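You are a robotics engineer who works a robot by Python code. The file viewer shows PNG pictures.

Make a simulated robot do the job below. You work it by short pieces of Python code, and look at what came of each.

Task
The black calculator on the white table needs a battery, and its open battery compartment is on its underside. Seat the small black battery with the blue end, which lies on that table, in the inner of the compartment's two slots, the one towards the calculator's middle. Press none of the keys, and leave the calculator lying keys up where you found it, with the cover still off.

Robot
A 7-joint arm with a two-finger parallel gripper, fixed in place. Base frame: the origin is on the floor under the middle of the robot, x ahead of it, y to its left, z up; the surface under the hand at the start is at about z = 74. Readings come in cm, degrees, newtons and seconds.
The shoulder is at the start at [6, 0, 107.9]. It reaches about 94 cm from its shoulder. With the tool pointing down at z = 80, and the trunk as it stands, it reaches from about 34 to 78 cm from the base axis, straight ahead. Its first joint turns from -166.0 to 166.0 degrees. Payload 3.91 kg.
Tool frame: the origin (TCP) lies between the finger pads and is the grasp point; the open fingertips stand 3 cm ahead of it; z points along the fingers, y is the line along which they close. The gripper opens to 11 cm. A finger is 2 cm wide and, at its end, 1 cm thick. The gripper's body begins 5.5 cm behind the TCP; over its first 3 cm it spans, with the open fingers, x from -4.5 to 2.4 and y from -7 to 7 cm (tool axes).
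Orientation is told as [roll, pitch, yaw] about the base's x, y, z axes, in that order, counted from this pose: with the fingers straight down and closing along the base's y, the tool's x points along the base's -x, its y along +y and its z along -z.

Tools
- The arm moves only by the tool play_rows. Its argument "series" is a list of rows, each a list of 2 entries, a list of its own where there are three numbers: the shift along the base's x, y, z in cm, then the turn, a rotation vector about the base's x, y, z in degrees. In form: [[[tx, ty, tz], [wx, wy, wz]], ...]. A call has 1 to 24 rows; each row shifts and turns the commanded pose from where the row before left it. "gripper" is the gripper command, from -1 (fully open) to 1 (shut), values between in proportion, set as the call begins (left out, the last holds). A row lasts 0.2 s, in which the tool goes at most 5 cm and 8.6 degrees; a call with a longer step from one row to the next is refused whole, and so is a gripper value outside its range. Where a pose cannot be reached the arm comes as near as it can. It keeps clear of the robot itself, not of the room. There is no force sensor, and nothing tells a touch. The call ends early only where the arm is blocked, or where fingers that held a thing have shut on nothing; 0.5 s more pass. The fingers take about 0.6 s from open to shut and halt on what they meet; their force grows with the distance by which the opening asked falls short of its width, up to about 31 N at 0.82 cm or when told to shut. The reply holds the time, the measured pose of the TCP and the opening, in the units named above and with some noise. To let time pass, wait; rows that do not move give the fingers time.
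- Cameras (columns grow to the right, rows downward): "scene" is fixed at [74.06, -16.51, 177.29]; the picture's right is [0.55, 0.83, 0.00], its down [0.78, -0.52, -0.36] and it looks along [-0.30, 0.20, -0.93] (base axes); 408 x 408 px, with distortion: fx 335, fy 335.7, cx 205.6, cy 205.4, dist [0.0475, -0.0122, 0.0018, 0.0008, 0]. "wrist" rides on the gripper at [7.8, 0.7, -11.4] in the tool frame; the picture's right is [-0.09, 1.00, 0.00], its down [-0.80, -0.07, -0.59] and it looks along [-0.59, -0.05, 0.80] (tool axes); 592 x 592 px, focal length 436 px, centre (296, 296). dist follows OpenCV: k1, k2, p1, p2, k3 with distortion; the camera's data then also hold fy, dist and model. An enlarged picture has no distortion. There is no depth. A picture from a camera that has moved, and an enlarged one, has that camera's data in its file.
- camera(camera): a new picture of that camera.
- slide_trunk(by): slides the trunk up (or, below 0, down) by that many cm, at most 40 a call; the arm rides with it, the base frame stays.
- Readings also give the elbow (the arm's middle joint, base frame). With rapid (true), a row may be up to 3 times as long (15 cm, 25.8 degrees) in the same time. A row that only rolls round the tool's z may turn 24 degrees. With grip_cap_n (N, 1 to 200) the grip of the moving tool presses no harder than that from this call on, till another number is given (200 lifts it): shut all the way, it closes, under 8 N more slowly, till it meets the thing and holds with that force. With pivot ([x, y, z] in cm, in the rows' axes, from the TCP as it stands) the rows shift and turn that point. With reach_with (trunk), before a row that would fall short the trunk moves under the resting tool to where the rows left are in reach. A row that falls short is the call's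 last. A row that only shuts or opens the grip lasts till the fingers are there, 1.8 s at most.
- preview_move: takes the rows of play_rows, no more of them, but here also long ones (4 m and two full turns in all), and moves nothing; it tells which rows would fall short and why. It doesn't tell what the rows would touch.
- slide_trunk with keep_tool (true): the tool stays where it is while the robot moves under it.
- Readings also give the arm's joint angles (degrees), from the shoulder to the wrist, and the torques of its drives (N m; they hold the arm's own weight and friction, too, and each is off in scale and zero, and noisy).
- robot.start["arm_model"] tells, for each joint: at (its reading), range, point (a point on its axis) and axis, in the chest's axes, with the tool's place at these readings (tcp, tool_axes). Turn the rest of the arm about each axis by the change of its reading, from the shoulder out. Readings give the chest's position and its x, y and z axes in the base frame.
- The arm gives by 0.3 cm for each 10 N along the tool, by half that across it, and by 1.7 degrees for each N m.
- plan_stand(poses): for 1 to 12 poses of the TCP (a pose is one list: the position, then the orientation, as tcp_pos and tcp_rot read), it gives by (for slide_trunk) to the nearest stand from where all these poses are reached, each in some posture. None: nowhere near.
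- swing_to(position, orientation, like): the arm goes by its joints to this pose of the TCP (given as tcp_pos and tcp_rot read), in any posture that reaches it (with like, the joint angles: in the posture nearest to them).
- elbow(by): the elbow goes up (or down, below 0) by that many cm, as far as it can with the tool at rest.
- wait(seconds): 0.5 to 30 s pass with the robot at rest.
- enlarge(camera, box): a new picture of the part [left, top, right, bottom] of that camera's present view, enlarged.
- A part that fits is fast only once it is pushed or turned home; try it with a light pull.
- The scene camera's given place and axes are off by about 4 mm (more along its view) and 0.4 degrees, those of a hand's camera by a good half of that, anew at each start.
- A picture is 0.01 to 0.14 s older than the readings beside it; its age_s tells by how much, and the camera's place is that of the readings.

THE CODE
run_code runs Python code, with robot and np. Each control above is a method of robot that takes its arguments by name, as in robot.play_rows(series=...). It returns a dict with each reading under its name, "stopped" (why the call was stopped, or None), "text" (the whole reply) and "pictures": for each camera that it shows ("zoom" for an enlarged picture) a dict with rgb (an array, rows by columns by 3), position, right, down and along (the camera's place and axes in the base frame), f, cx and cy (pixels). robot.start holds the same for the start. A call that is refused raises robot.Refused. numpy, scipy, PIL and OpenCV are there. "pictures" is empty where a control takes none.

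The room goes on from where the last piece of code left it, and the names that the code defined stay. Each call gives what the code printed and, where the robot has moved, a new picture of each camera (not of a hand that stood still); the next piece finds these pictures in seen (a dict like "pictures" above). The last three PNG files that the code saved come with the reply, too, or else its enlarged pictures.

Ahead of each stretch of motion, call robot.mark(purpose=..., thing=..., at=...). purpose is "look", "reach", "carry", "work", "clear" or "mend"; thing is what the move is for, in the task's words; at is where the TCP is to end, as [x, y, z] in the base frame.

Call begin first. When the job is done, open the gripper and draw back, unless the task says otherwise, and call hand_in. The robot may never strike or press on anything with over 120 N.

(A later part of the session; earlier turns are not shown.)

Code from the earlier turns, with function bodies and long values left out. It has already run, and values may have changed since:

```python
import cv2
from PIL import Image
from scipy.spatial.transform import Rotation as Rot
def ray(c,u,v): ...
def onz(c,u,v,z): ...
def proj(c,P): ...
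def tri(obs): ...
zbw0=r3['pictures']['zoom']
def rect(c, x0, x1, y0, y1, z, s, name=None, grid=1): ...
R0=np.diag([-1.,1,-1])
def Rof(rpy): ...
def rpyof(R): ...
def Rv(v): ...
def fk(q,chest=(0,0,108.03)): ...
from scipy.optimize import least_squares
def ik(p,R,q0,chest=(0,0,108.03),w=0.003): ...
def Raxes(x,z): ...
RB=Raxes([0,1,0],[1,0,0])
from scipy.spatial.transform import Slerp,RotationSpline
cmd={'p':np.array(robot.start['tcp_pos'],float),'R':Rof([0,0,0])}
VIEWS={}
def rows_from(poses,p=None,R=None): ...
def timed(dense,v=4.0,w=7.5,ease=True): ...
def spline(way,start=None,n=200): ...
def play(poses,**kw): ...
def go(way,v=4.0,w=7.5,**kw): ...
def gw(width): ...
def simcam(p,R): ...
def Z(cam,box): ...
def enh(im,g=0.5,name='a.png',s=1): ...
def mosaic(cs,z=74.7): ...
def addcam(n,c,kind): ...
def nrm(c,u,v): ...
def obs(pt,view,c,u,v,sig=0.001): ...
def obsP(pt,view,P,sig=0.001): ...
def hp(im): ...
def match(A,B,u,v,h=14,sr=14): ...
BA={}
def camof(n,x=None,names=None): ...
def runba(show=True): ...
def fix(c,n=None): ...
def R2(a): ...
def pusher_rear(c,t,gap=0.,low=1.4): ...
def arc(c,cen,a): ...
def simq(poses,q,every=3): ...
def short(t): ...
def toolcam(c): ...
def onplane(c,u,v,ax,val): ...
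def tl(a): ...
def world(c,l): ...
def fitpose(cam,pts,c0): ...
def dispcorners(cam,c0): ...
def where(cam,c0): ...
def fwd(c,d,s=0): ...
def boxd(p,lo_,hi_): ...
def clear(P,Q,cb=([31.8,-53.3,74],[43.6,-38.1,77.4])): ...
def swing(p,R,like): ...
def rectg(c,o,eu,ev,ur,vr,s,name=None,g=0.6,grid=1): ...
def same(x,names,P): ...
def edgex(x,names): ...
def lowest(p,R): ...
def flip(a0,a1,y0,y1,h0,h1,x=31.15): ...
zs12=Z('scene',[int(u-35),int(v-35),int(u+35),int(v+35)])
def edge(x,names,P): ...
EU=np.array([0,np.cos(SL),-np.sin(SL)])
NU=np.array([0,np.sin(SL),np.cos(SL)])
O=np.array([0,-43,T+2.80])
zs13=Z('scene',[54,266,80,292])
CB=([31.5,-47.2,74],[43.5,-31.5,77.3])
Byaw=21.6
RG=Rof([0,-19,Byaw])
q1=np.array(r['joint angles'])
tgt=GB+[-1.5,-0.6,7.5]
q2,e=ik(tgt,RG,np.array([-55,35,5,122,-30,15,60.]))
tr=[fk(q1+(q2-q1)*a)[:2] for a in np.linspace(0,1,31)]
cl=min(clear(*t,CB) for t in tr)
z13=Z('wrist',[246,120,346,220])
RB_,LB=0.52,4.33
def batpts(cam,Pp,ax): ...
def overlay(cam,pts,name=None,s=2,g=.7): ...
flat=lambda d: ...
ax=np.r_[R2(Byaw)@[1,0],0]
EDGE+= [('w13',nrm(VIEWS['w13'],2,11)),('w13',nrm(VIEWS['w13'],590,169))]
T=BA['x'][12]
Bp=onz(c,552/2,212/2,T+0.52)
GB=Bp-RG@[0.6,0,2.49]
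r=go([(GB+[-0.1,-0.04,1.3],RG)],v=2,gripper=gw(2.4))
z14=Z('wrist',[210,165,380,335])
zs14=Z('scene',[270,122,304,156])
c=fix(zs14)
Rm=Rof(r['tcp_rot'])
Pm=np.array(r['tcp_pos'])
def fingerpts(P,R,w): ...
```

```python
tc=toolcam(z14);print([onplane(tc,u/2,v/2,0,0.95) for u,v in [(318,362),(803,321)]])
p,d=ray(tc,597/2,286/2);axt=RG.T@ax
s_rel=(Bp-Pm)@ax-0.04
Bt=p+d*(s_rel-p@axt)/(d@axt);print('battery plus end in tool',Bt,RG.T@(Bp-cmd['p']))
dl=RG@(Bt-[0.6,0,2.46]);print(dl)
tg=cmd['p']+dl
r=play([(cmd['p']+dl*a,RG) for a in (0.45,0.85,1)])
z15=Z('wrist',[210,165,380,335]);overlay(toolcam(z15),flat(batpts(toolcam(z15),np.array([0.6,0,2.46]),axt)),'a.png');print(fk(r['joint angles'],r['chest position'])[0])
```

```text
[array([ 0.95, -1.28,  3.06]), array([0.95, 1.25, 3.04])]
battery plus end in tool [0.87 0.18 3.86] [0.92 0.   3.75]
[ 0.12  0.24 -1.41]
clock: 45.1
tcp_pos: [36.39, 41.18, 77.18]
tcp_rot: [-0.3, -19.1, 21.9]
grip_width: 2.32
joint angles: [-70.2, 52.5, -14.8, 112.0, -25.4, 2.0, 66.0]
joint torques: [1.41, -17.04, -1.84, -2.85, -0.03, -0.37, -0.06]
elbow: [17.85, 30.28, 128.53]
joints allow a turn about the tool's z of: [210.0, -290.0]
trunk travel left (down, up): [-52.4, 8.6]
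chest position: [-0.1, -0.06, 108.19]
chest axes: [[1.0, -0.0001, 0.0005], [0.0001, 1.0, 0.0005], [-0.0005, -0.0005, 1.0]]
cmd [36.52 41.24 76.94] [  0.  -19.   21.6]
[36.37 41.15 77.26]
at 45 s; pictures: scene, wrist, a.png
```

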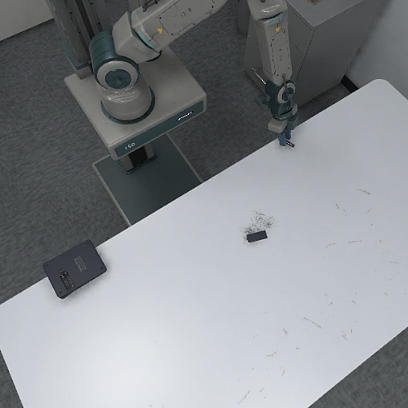

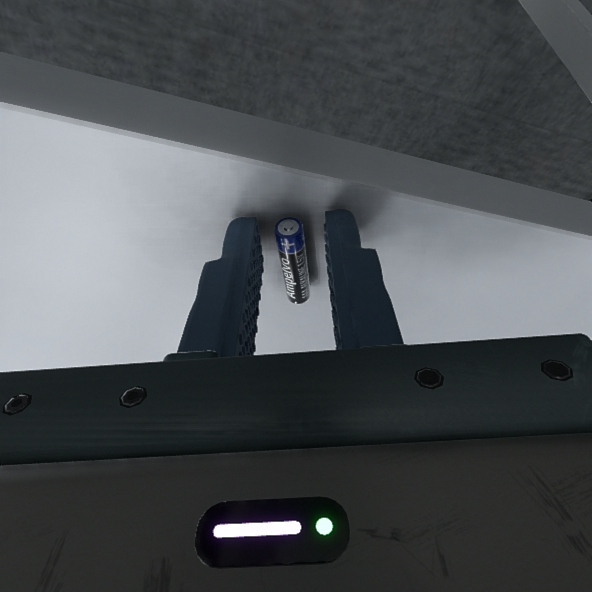

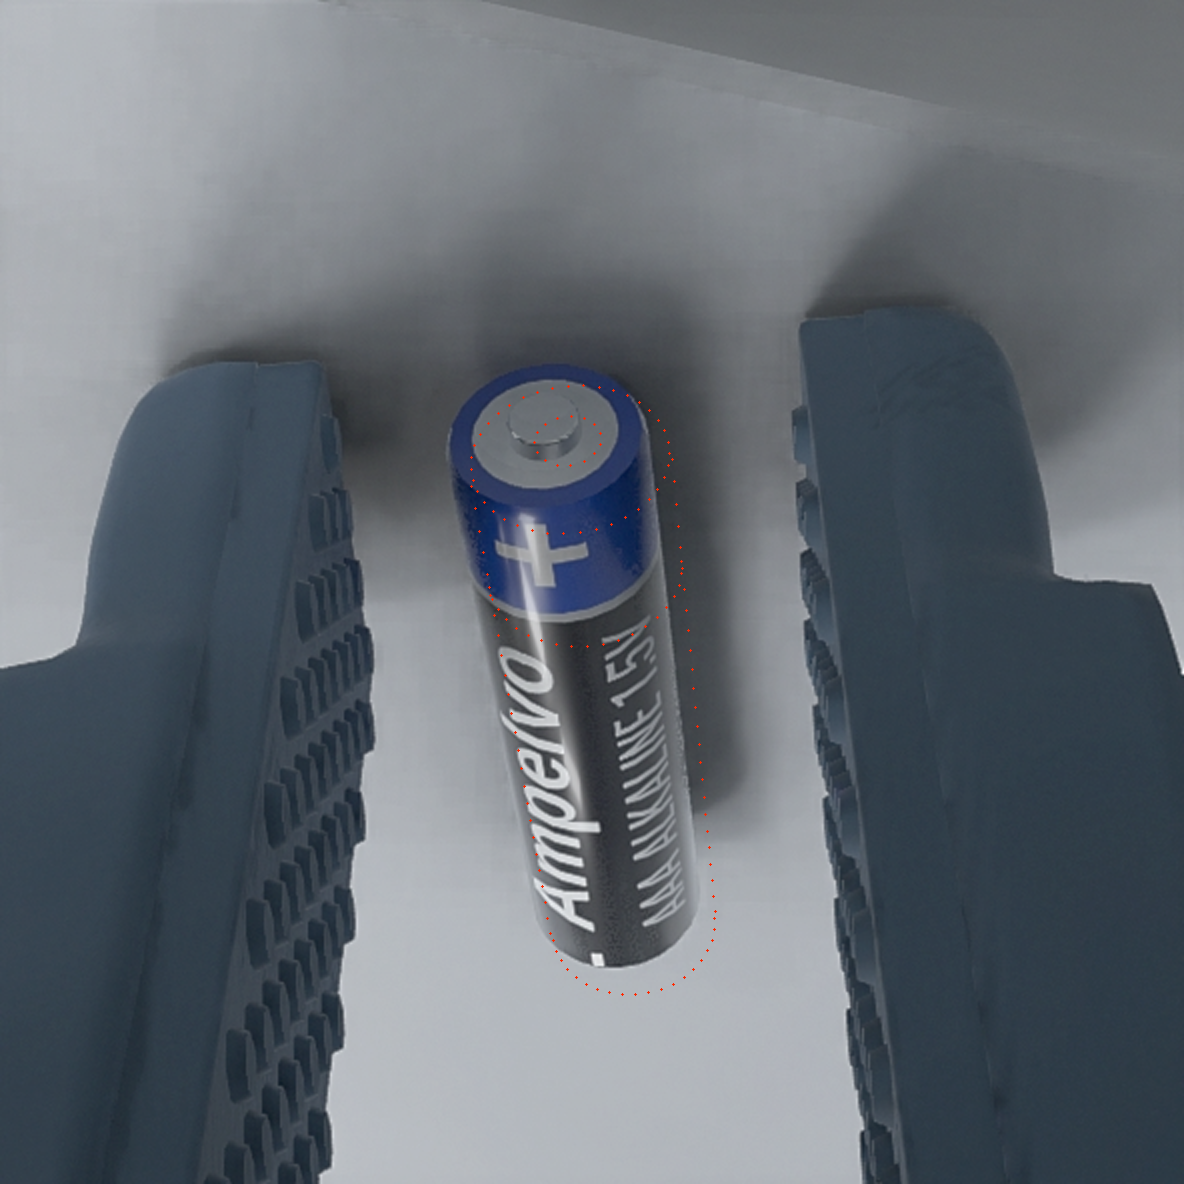

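```python
r=play([(cmd['p']+RG@[0,-0.13,0]+[0,0,0.29],RG)]);print(fk(r['joint angles'],r['chest position'])[0])
r=play([(cmd['p'],RG)],gripper=1,grip_cap_n=15)
z16=Z('wrist',[210,165,380,335]);overlay(toolcam(z16),flat(batpts(toolcam(z16),np.array([0.75,0,2.56]),axt)),'a.png')
```

```text
clock: 45.5
tcp_pos: [36.41, 41.16, 77.19]
tcp_rot: [-0.2, -19.0, 21.9]
grip_width: 2.38
joint angles: [-70.0, 52.2, -14.6, 112.2, -25.4, 2.0, 65.8]
joint torques: [1.38, -20.58, -3.01, -2.66, 0.01, 0.07, -0.13]
elbow: [17.91, 30.12, 128.47]
joints allow a turn about the tool's z of: [210.0, -290.0]
trunk travel left (down, up): [-52.4, 8.6]
chest position: [0.18, 0.06, 107.98]
chest axes: [[1.0, 0.0, 0.0001], [0.0, 1.0, -0.0003], [-0.0001, 0.0003, 1.0]]
cmd [36.57 41.12 77.23] [  0.  -19.   21.6]
[36.6  41.25 77.2 ]
clock: 46.5
tcp_pos: [36.41, 41.14, 77.16]
tcp_rot: [-0.1, -19.0, 21.5]
grip_width: 0.96
joint angles: [-70.0, 52.3, -14.6, 112.2, -25.2, 2.2, 66.0]
joint torques: [1.08, -19.68, -2.78, -1.94, 0.11, 0.04, -0.03]
elbow: [17.91, 30.12, 128.47]
joints allow a turn about the tool's z of: [210.0, -290.0]
trunk travel left (down, up): [-52.4, 8.6]
chest position: [0.18, 0.06, 108.0]
chest axes: [[1.0, 0.0, 0.0001], [0.0, 1.0, -0.0003], [-0.0001, 0.0003, 1.0]]
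cmd [36.57 41.12 77.23] [  0.  -19.   21.6]
at 47 s; pictures: scene, wrist, a.png
```

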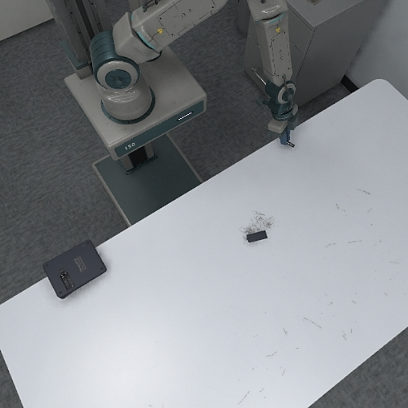

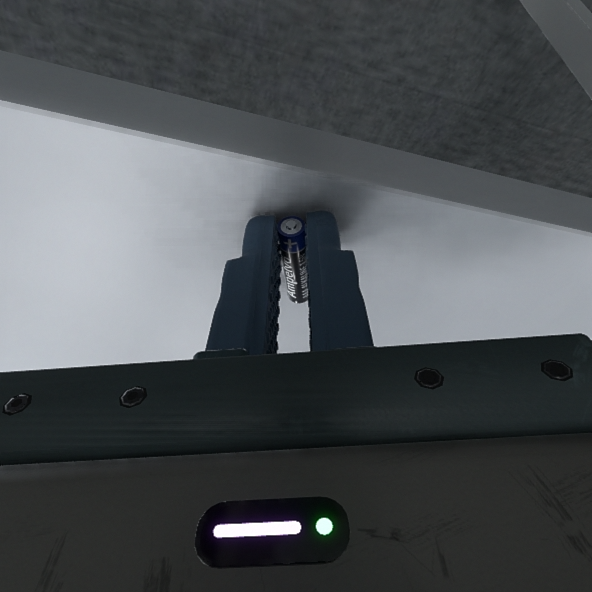

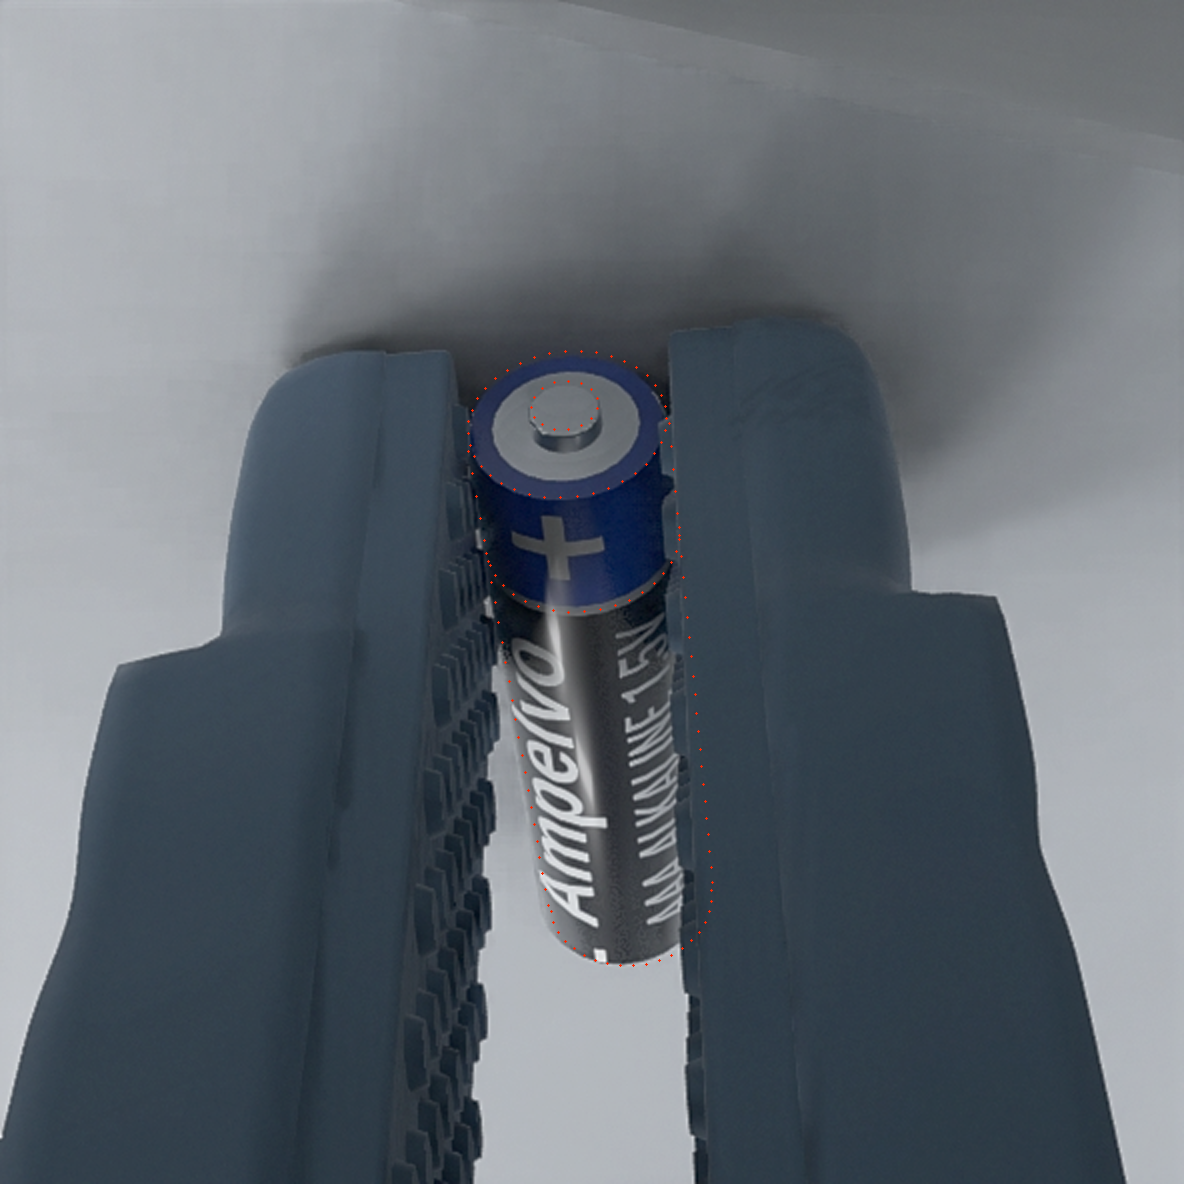

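```python
BPT=np.array([0.75,0,2.56]);AXT=axt.copy()
RC=Rv([0,0,0.5])@Rv([-7.3,0,0]);OC=O+np.array([37.62,0,0])+0.83*EU-0.15*NU
def C(a,b,h): return OC+RC@[a,b,h]
RP=RC@R0
robot.mark(purpose='carry',thing='the small black battery with the blue end',at=C(0.44,0,3.41).round(1).tolist())
way=[(cmd['p']+[0.3,-0.5,4],RG),((44,24,88),Rof([0,-12,15])),((48,0,90),Rof([-2,-6,8])),((45,-22,88),Rof([-5,-2,3])),(C(0.2,4.6,7.5),RP)]
poses=timed(spline(way),v=4.5);print(len(poses),robot.preview_move(series=rows_from(poses[:24]))['text'])
r=play(poses);print(fk(r['joint angles'],r['chest position'])[0])
VIEWS['w17']=robot.camera(camera='wrist')['pictures']['wrist']
z17b=Z('wrist',[210,165,380,335]);overlay(toolcam(z17b),flat(batpts(toolcam(z17b),BPT,AXT)),'a.png',s=1)
u,v=proj(fix(VIEWS['w17']),C(2,-0.5,0));z17=Z('wrist',[int(u-65),int(v-65),int(u+65),int(v+65)])
def seg(a,b,n=15): return [np.array(a)+(np.array(b)-np.array(a))*t for t in np.linspace(0,1,n)]
def comppts():
    k=[(0,-1.7,0),(0,.57,0),(4.87,.57,0),(4.87,-1.7,0)];o=[]
    for i in range(4):o+=[C(*p) for p in seg(k[i-1],k[i])]
    return o+[C(*p) for p in seg((4.87,-1.7,-1.1),(4.87,.57,-1.1))+seg((3.9,0,-.575),(4.87,0,-.575),6)]
overlay(fix(z17),comppts(),'b.png',g=.6);
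```

```text
22 every row is in reach
clock: 51.3
tcp_pos: [37.71, -36.69, 83.38]
tcp_rot: [-7.4, -0.2, 0.3]
grip_width: 0.95
joint angles: [54.3, 42.2, 8.9, 113.0, -29.8, 22.0, -21.0]
joint torques: [1.28, -19.89, 0.01, -2.93, -0.07, 0.07, -0.06]
elbow: [23.12, -22.73, 133.92]
joints allow a turn about the tool's z of: [270.0, -180.0]
trunk travel left (down, up): [-52.4, 8.6]
chest position: [0.2, 0.03, 107.94]
chest axes: [[1.0, -0.0001, -0.0001], [0.0001, 1.0, 0.0], [0.0001, 0.0, 1.0]]
cmd [ 37.77 -36.68  83.37] [-7.3  0.   0.5]
[ 37.92 -36.69  83.34]
at 51 s; pictures: scene, wrist, a.png, b.png
```

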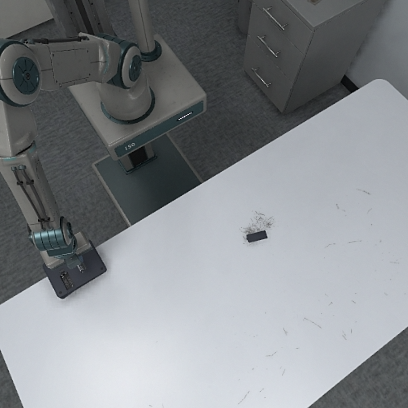

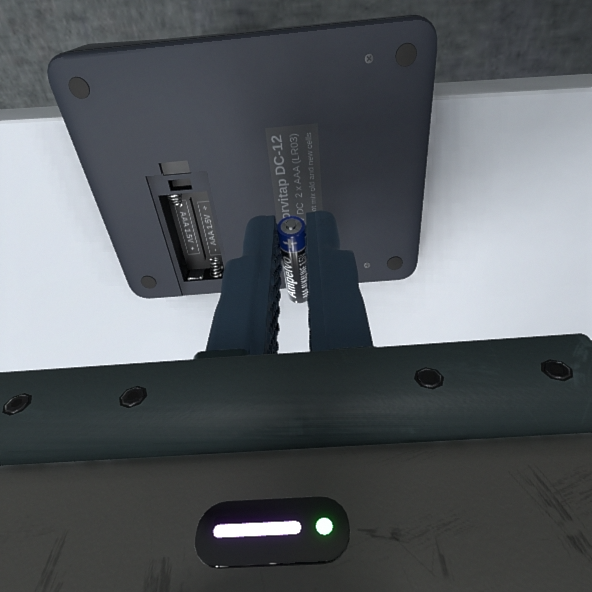

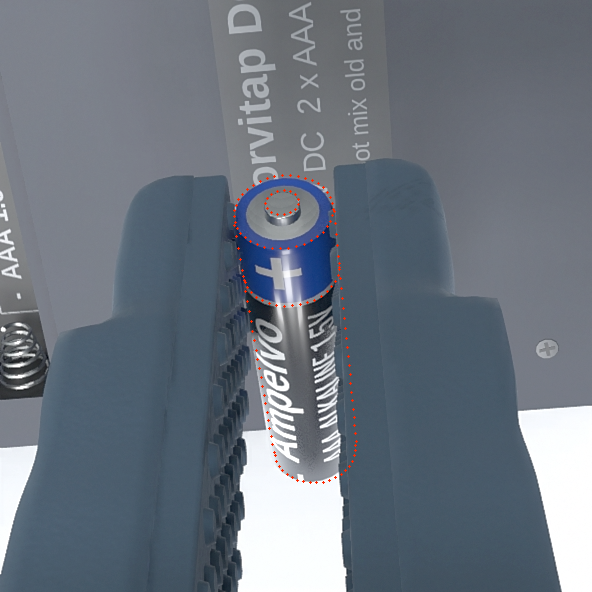

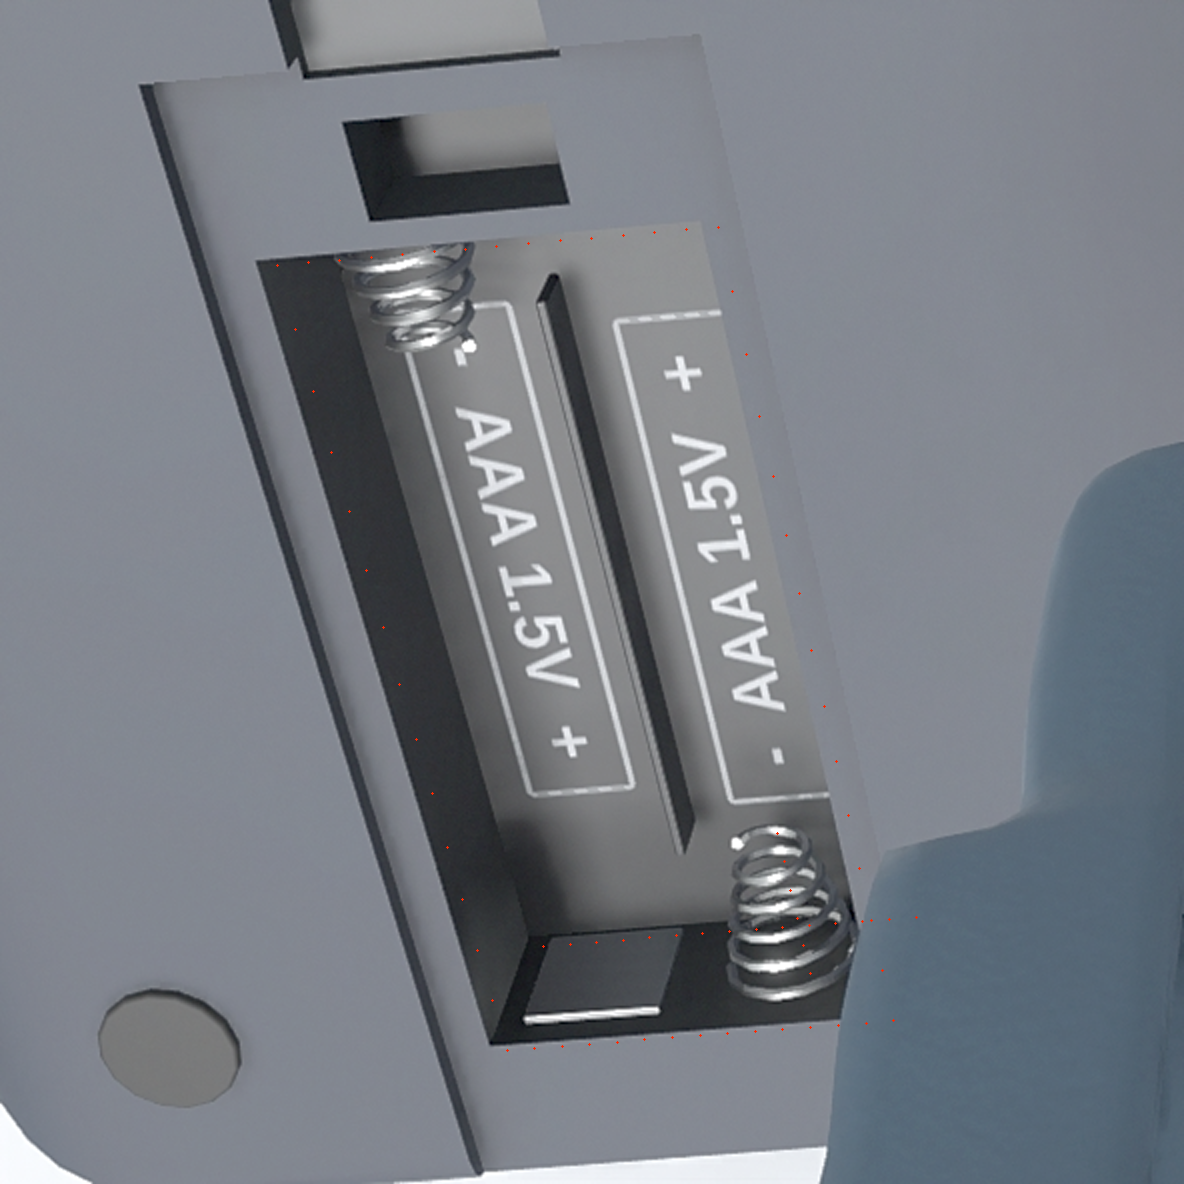

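```python
def findfoot(cam,P,Rc=None,s=80):
    Rc=RC if Rc is None else Rc
    im=rectg(cam,P,Rc[:,1],Rc[:,0],(-.8,.8),(-.8,.8),s,g=1,grid=0).astype('f4');f=cv2.GaussianBlur((im[...,0]-im[...,2])/(im.sum(2)+10),(0,0),1.5)
    yy,xx=np.mgrid[-40:41,-40:41];rr=np.hypot(xx,yy)/s;t=np.where(rr<.4,1.,0)-np.where((rr>=.4)&(rr<.5),.16/.09,0)
    m=cv2.matchTemplate(f,t.astype('f4'),cv2.TM_CCOEFF_NORMED);_,mx,_,(a,b)=cv2.minMaxLoc(m)
    return P+Rc[:,1]*((a+40)/s-.8)+Rc[:,0]*((b+40)/s-.8),mx
cs12=fix(zs12);FE=[]
for u,x in [(-2.683,32.8),(-2.6,42.2),(10.1,32.68),(10.18,42.08)]:
    P,m=findfoot(cs12,O+[x,0,0]+u*EU+0.04*NU);FE.append(RC.T@(P-OC));print(FE[-1],m)
Image.fromarray(rectg(fix(zs13),OC,RC[:,1],RC[:,0],(-2.5,1.5),(-1.5,6),130)).save('a.png')
def relpose(full,idx=(0,1,2,3),extra=[]):
    # pose of the calculator's frame in the tool frame
    c=fix(full);ob=[]
    for i in idx:
        u,v=proj(c,C(*FE[i]))
        if not(14<u<578 and 14<v<345):continue
        b=np.clip([int(u-50),int(v-50)],0,492);z=Z('wrist',[int(b[0]),int(b[1]),int(b[0]+100),int(b[1]+100)]);P,m=findfoot(fix(z),C(*FE[i]))
        if m>.45:ob.append((FE[i],proj(c,P)))
    ob+=extra;tc=toolcam(full);M=np.stack([c[k] for k in('right','down','along')],1);Mt=np.stack([tc[k] for k in('right','down','along')],1);Rt=M@Mt.T;Pt=c['position']-Rt@tc['position']
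    p0=RC.T@(Pt-OC);Q0=RC.T@Rt
    def f(x):
        Q=Rv(x[3:])@Q0;return np.r_[np.concatenate([(proj(tc,Q.T@(np.array(a)-p0-x[:3]))-b)/0.25 for a,b in ob]),x[:3]/0.3,x[3:]/0.4]
    s=least_squares(f,np.zeros(6));Q=Rv(s.x[3:])@Q0
    print('n',len(ob),'TCP in C',p0+s.x[:3],'rpy',rpyof(Q),'| reading',p0,'cmd',RC.T@(cmd['p']-OC),'res',np.abs(s.fun[:-6]).max()*.25)
    return p0+s.x[:3],Q
def camC(z,p,Q):
    tc=toolcam(z);return {**z,'position':p+Q@tc['position'],**{k:Q@tc[k] for k in('right','down','along')}}
p17,Q17=relpose(VIEWS['w17']);c=camC(z17,p17,Q17)
print([onplane(c,u/2,v/2,2,0) for u,v in [(256,261),(702,221),(491,1044),(343,122),(569,204)]])
print('floor corner',onplane(c,529/2,937/2,0,4.87),'plate',onplane(c,525/2,1020/2,0,4.85),onplane(c,660/2,1010/2,0,4.85),'spring tip',onplane(c,772/2,848/2,2,-.58),'rib',onplane(c,541/2,303/2,1,-.565),onplane(c,682/2,852/2,1,-.565),onplane(c,694/2,815/2,1,-.54),'recess',onplane(c,139/2,85/2,1,-1.95),onplane(c,152/2,84/2,1,-1.95))
```

```text
[-4.85 -3.48  0.2 ] 0.691989004611969
[ 4.55 -3.48  0.18] 0.6964930295944214
[-4.86  9.3   0.2 ] 0.6843047142028809
[4.58 9.3  0.19] 0.6739420890808105
n 4 TCP in C [0.17 4.51 7.55] rpy [ 0.09 -0.22  0.18] | reading [0.22 4.46 7.54] cmd [0.2 4.6 7.5] res 0.23485780460612204
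[array([-0.06, -1.72,  0.  ]), array([-0.06,  0.57,  0.  ]), array([ 4.8, -1.7,  0. ]), array([-0.74, -1.09,  0.  ]), array([-0.21, -0.07,  0.  ])]
floor corner [ 4.87 -1.74 -1.25] plate [ 4.85 -1.57 -0.31] [ 4.85 -0.77 -0.3 ] spring tip [ 3.98  0.03 -0.58] rib [ 0.63 -0.57 -0.77] [ 4.11 -0.57 -0.83] [ 4.07 -0.54 -1.17] recess [-1.1  -1.95  0.23] [-1.03 -1.95  0.06]
at 51 s; pictures: a.png
```

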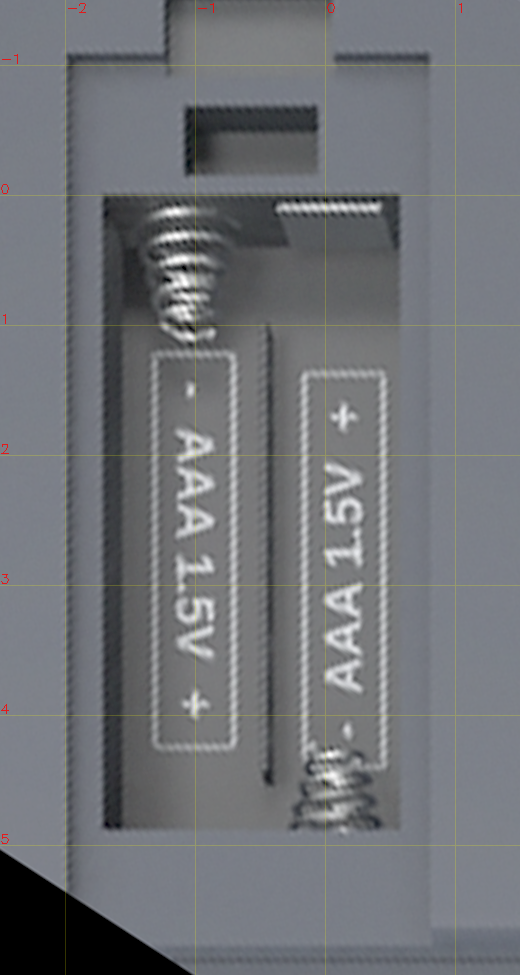

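```python
sh=np.array([-0.025,0,-0.06]);OC=OC+RC@sh;FE=[f-sh for f in FE];p17=p17-sh
off=RC.T@(cmd['p']-OC)-p17;print(off)
RP=Rv([0,0,-0.15])@RC@R0
r=go([(C(*(np.array([0.4,0.8,5.9])+off)),RP),(C(*(np.array([0.45,-0.02,4.9])+off)),RP)],v=1.6)
VIEWS['w18']=robot.camera(camera='wrist')['pictures']['wrist'];p18,Q18=relpose(VIEWS['w18'])
def cpts():
    k=[(0,-1.7,0),(0,.57,0),(4.87,.57,0),(4.87,-1.7,0)];o=[]
    for i in range(4):o+=seg(k[i-1],k[i])
    return o+seg((4.0,0,-.58),(4.87,0,-.58),6)
def look(p,Q,bat=True,box=[210,165,380,335]):
    z=Z('wrist',box);c=camC(z,p,Q);overlay(c,cpts()+(flat(batpts(c,p+Q@BPT,Q@AXT)) if bat else []),'a.png',g=.6)
    zs=Z('scene',[50,262,84,296]);enh(zs['rgb'],.6,'b.png',2);return z,zs
z18,zs18=look(p18,Q18)
```

```text
[ 0.03  0.09 -0.05]
clock: 52.7
tcp_pos: [38.14, -41.44, 81.28]
tcp_rot: [-7.5, -0.2, 0.4]
grip_width: 0.95
joint angles: [58.1, 48.0, 10.0, 104.6, -29.5, 24.6, -25.6]
joint torques: [1.97, -21.11, 0.74, -3.76, -0.07, 0.06, -0.12]
elbow: [22.67, -26.14, 130.57]
joints allow a turn about the tool's z of: [270.0, -170.0]
trunk travel left (down, up): [-52.4, 8.6]
chest position: [0.2, 0.02, 107.94]
chest axes: [[1.0, 0.0, -0.0001], [0.0, 1.0, 0.0002], [0.0001, -0.0002, 1.0]]
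cmd [ 38.07 -41.51  81.25] [-7.3   0.    0.35]
n 3 TCP in C [0.59 0.03 4.93] rpy [ 0.07 -0.09  0.15] | reading [ 0.54 -0.1   4.81] cmd [0.48 0.07 4.85] res 0.3368257568401418
at 53 s; pictures: scene, wrist, a.png, b.png
```

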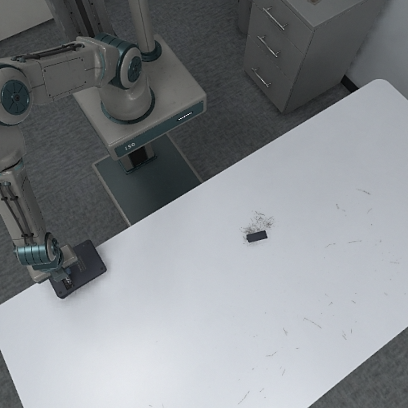

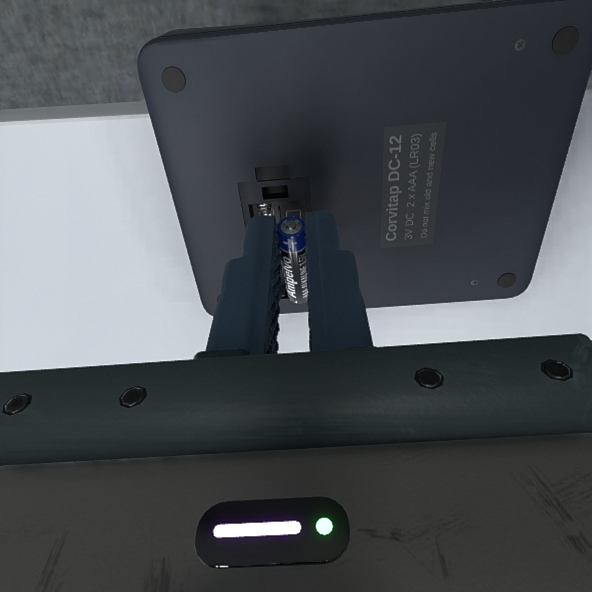

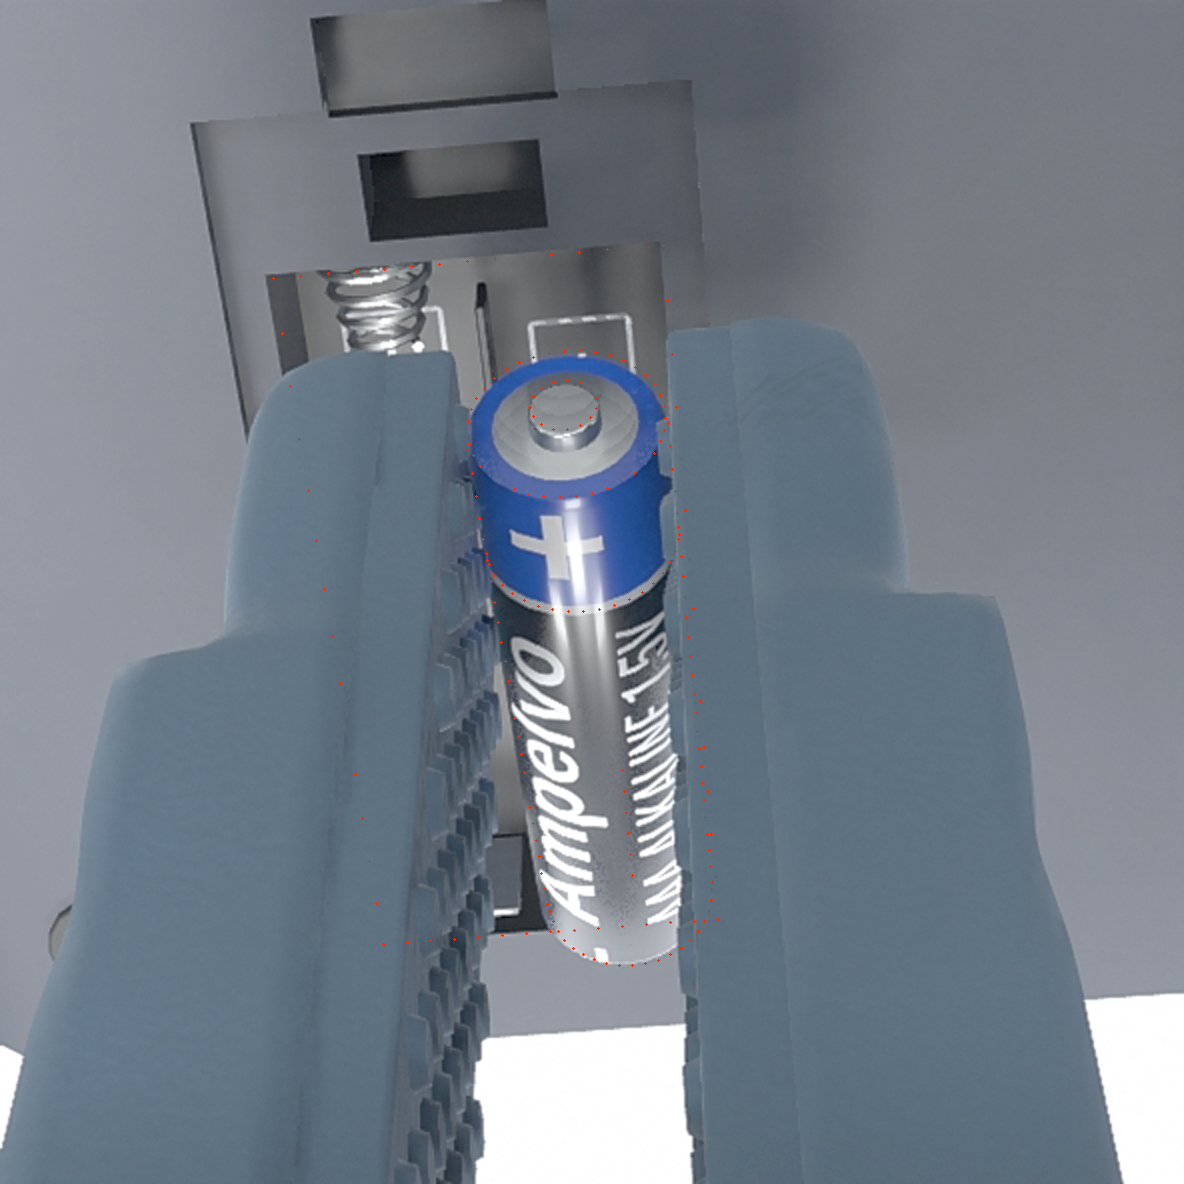

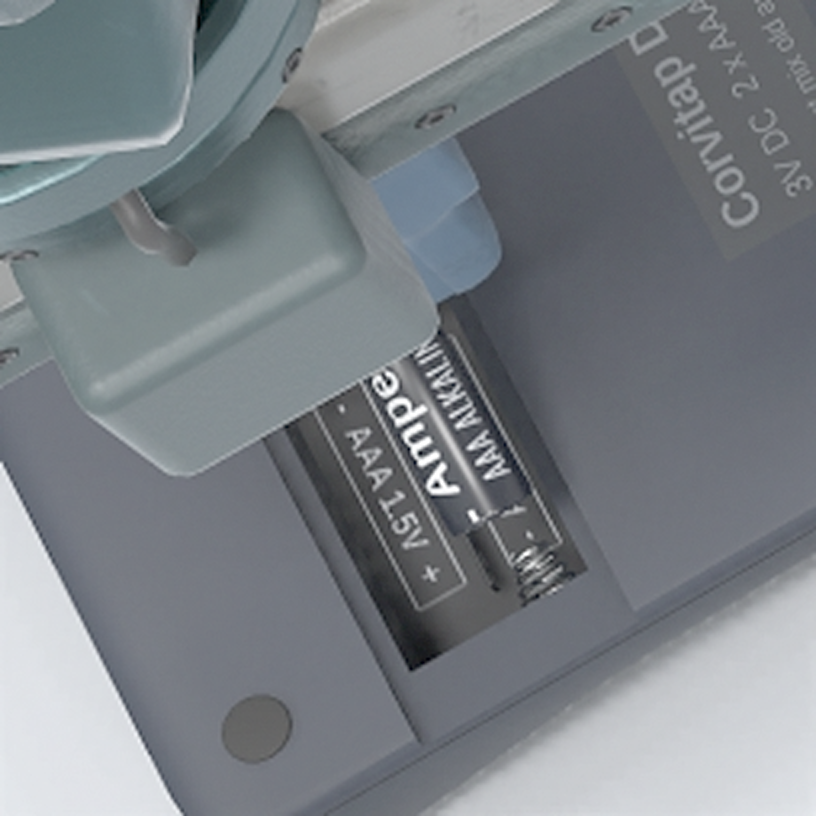

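```python
def sceneC(z):
    c=fix(z);return {**c,'position':RC.T@(c['position']-OC),**{k:RC.T@c[k] for k in('right','down','along')}}
c=sceneC(zs18);overlay(c,cpts()+flat(batpts(c,p18+Q18@BPT,Q18@AXT)),'c.png',g=.6)
def step(d,fr=(0.4,0.8,1),R=None,**kw):
    d=RC@np.array(d,float);p0=cmd['p'].copy();R=cmd['R'] if R is None else R;S=Slerp([0,1],Rot.from_matrix([cmd['R'],R]));return play([(p0+d*a,S(a).as_matrix()) for a in fr],**kw)
r=step(np.array([0.47,-0.03,3.48])-p18,fr=(.3,.65,.88,1))
VIEWS['w19']=robot.camera(camera='wrist')['pictures']['wrist'];p19,Q19=relpose(VIEWS['w19']);z19,zs19=look(p19,Q19)
c=sceneC(zs19);overlay(c,cpts()+flat(batpts(c,p19+Q19@BPT,Q19@AXT)),'b.png',g=.6);
```

```text
clock: 53.9
tcp_pos: [38.04, -41.82, 79.92]
tcp_rot: [-7.5, -0.2, 0.4]
grip_width: 0.95
joint angles: [57.8, 50.0, 9.2, 103.8, -30.0, 23.2, -25.4]
joint torques: [1.23, -21.26, 0.08, -3.27, -0.12, -0.07, -0.05]
elbow: [23.19, -26.47, 129.28]
joints allow a turn about the tool's z of: [270.0, -170.0]
trunk travel left (down, up): [-52.4, 8.6]
chest position: [0.2, 0.02, 107.94]
chest axes: [[1.0, 0.0, -0.0001], [0.0, 1.0, 0.0001], [0.0001, -0.0001, 1.0]]
cmd [ 37.95 -41.75  79.82] [-7.3   0.    0.35]
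n 2 TCP in C [ 0.47 -0.06  3.45] rpy [-0.16 -0.16  0.12] | reading [ 0.44 -0.09  3.33] cmd [0.36 0.02 3.39] res 0.0030507459823638783
at 54 s; pictures: scene, wrist, c.png, a.png, b.png
```

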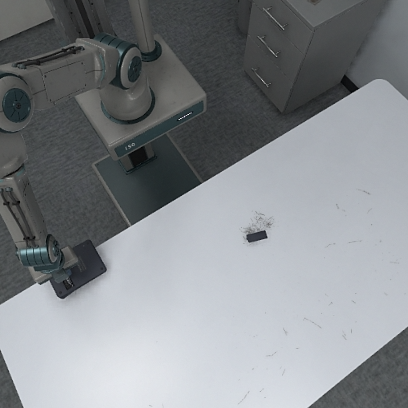

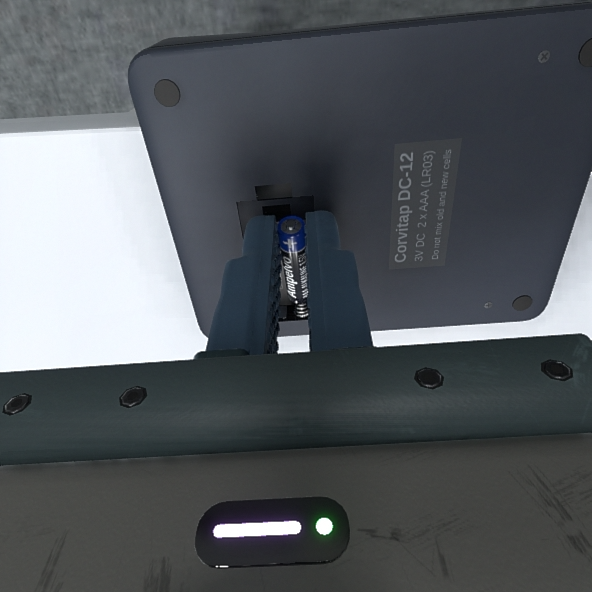

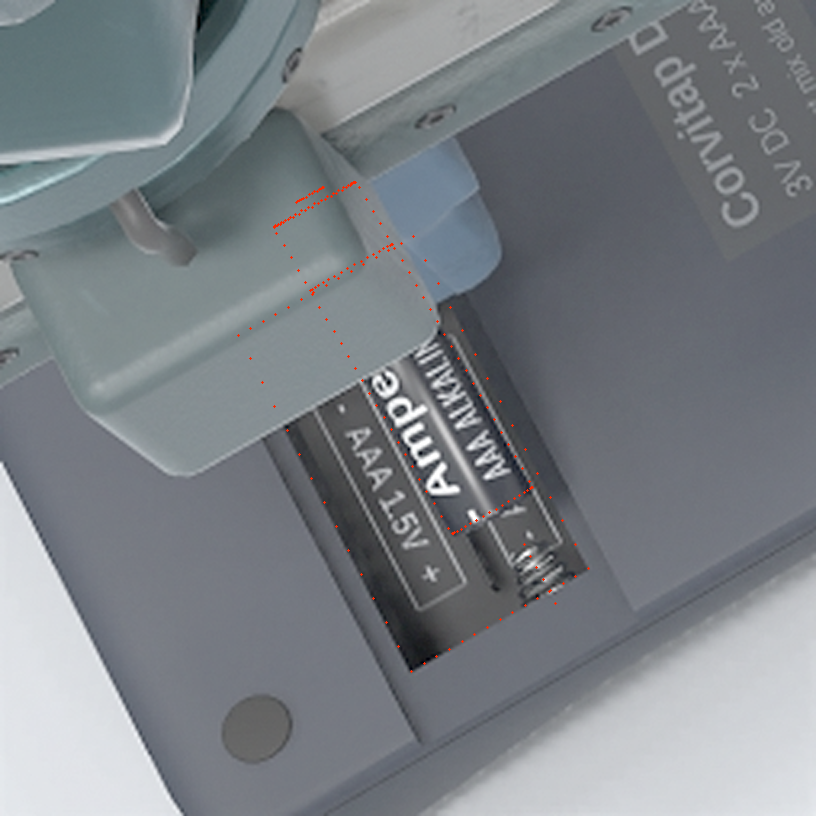

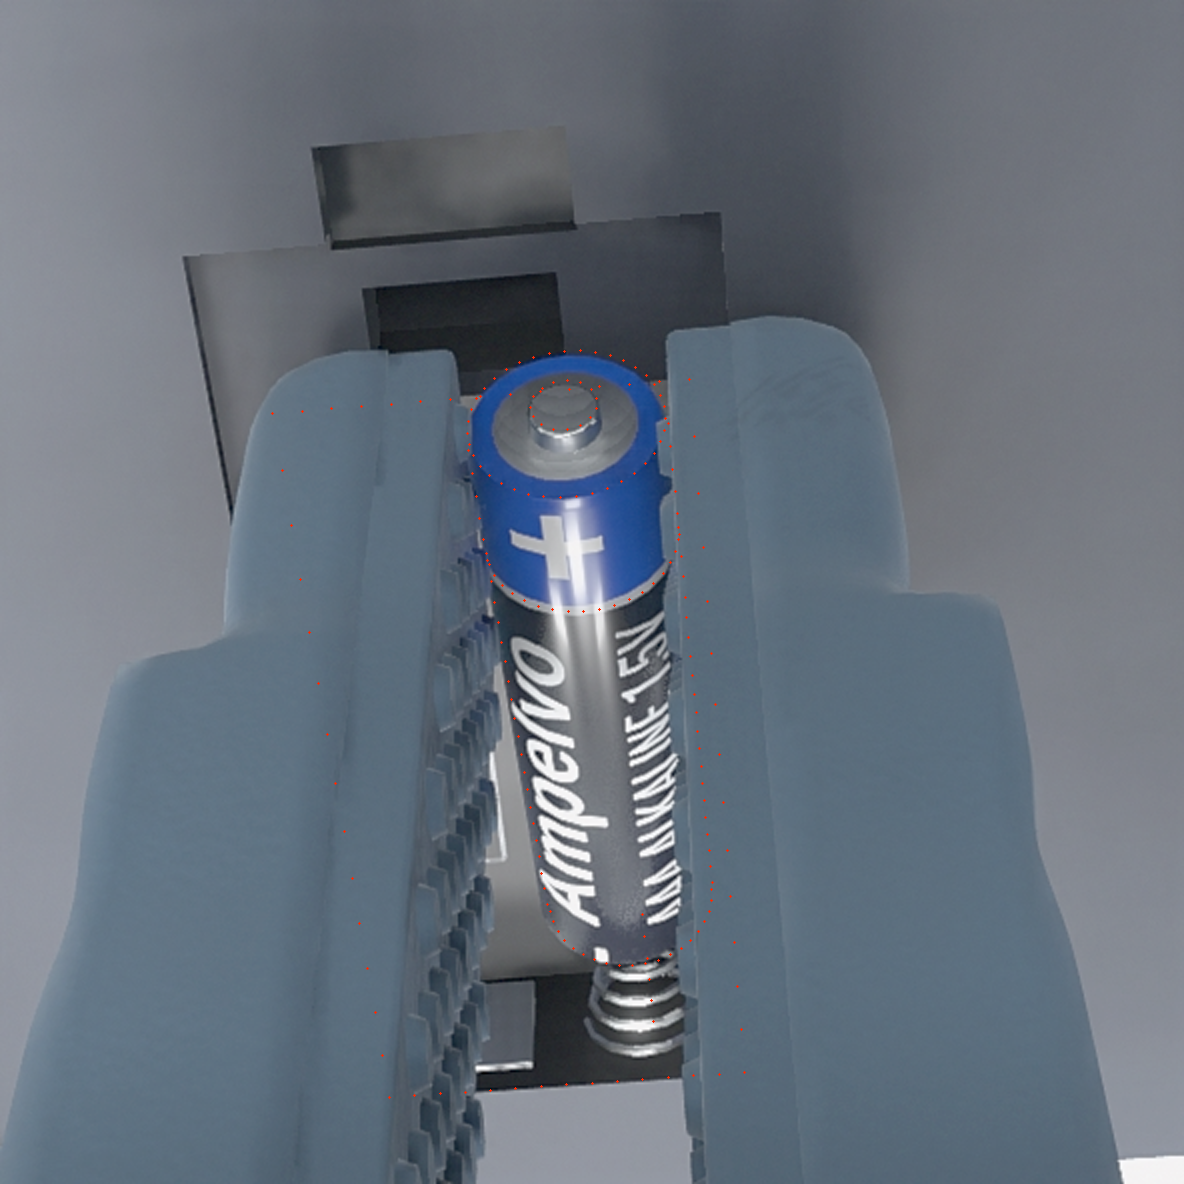

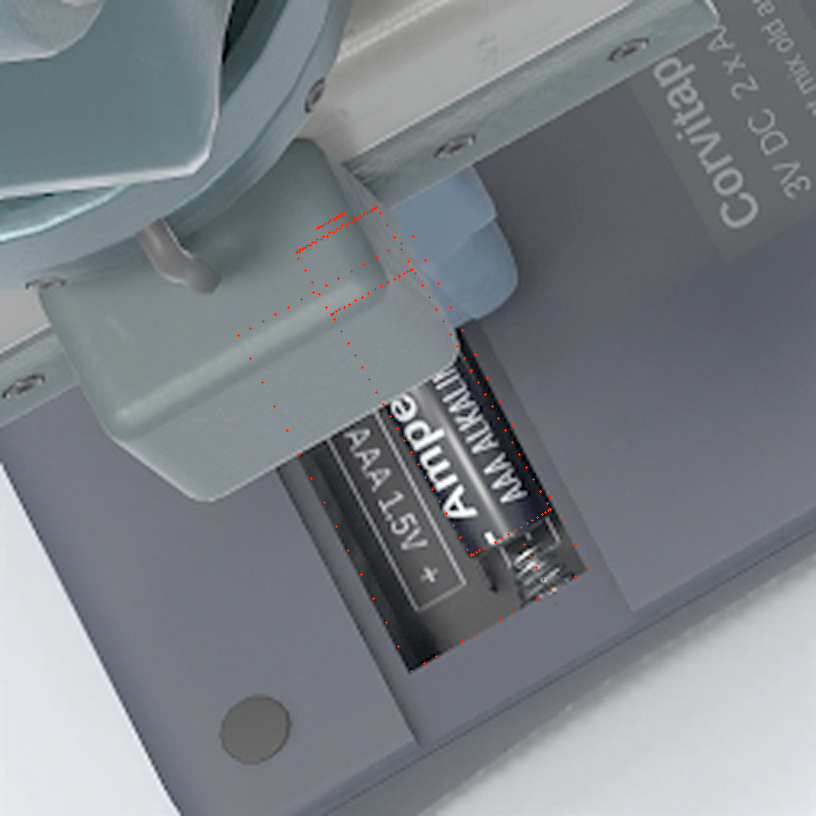

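```python
robot.mark(purpose='work',thing='the small black battery with the blue end',at=C(1.2,0,3.3).round(1).tolist())
r=step([0.45,0.04,-0.03],fr=(.3,.65,1))
def calcshift():
    zs=Z('scene',[38,234,108,304]);c=fix(zs);o=[]
    for f in FE:
        P,m=findfoot(c,C(*f));o.append((RC.T@(P-OC)-f,round(m,2)))
    print('feet shift',o);return o
calcshift()
VIEWS['w20']=robot.camera(camera='wrist')['pictures']['wrist'];p20,Q20=relpose(VIEWS['w20']);z20,zs20=look(p20,Q20)
c=sceneC(zs20);overlay(c,cpts(),'b.png',g=.6);
```

```text
clock: 54.9
tcp_pos: [38.42, -41.77, 79.73]
tcp_rot: [-7.5, -0.2, 0.3]
grip_width: 0.95
joint angles: [57.4, 50.3, 9.2, 103.1, -29.8, 23.6, -25.2]
joint torques: [0.45, -20.78, 0.38, -3.76, 0.0, -0.02, -0.01]
elbow: [23.32, -26.34, 129.43]
joints allow a turn about the tool's z of: [270.0, -170.0]
trunk travel left (down, up): [-52.4, 8.6]
chest position: [0.19, 0.02, 107.94]
chest axes: [[1.0, -0.0001, 0.0], [0.0001, 1.0, 0.0001], [0.0, -0.0001, 1.0]]
cmd [ 38.4  -41.71  79.79] [-7.3   0.    0.35]
feet shift [(array([0.16, 0.29, 0.  ]), 0.27), (array([ 0.29, -0.06,  0.  ]), 0.62), (array([ 0.11, -0.24,  0.  ]), 0.69), (array([ 0.09, -0.06,  0.  ]), 0.69)]
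n 2 TCP in C [0.67 0.04 3.32] rpy [-0.08 -0.22 -0.71] | reading [ 0.88 -0.13  3.43] cmd [0.81 0.06 3.36] res 0.039686440576133464
at 55 s; pictures: scene, wrist, a.png, b.png
```

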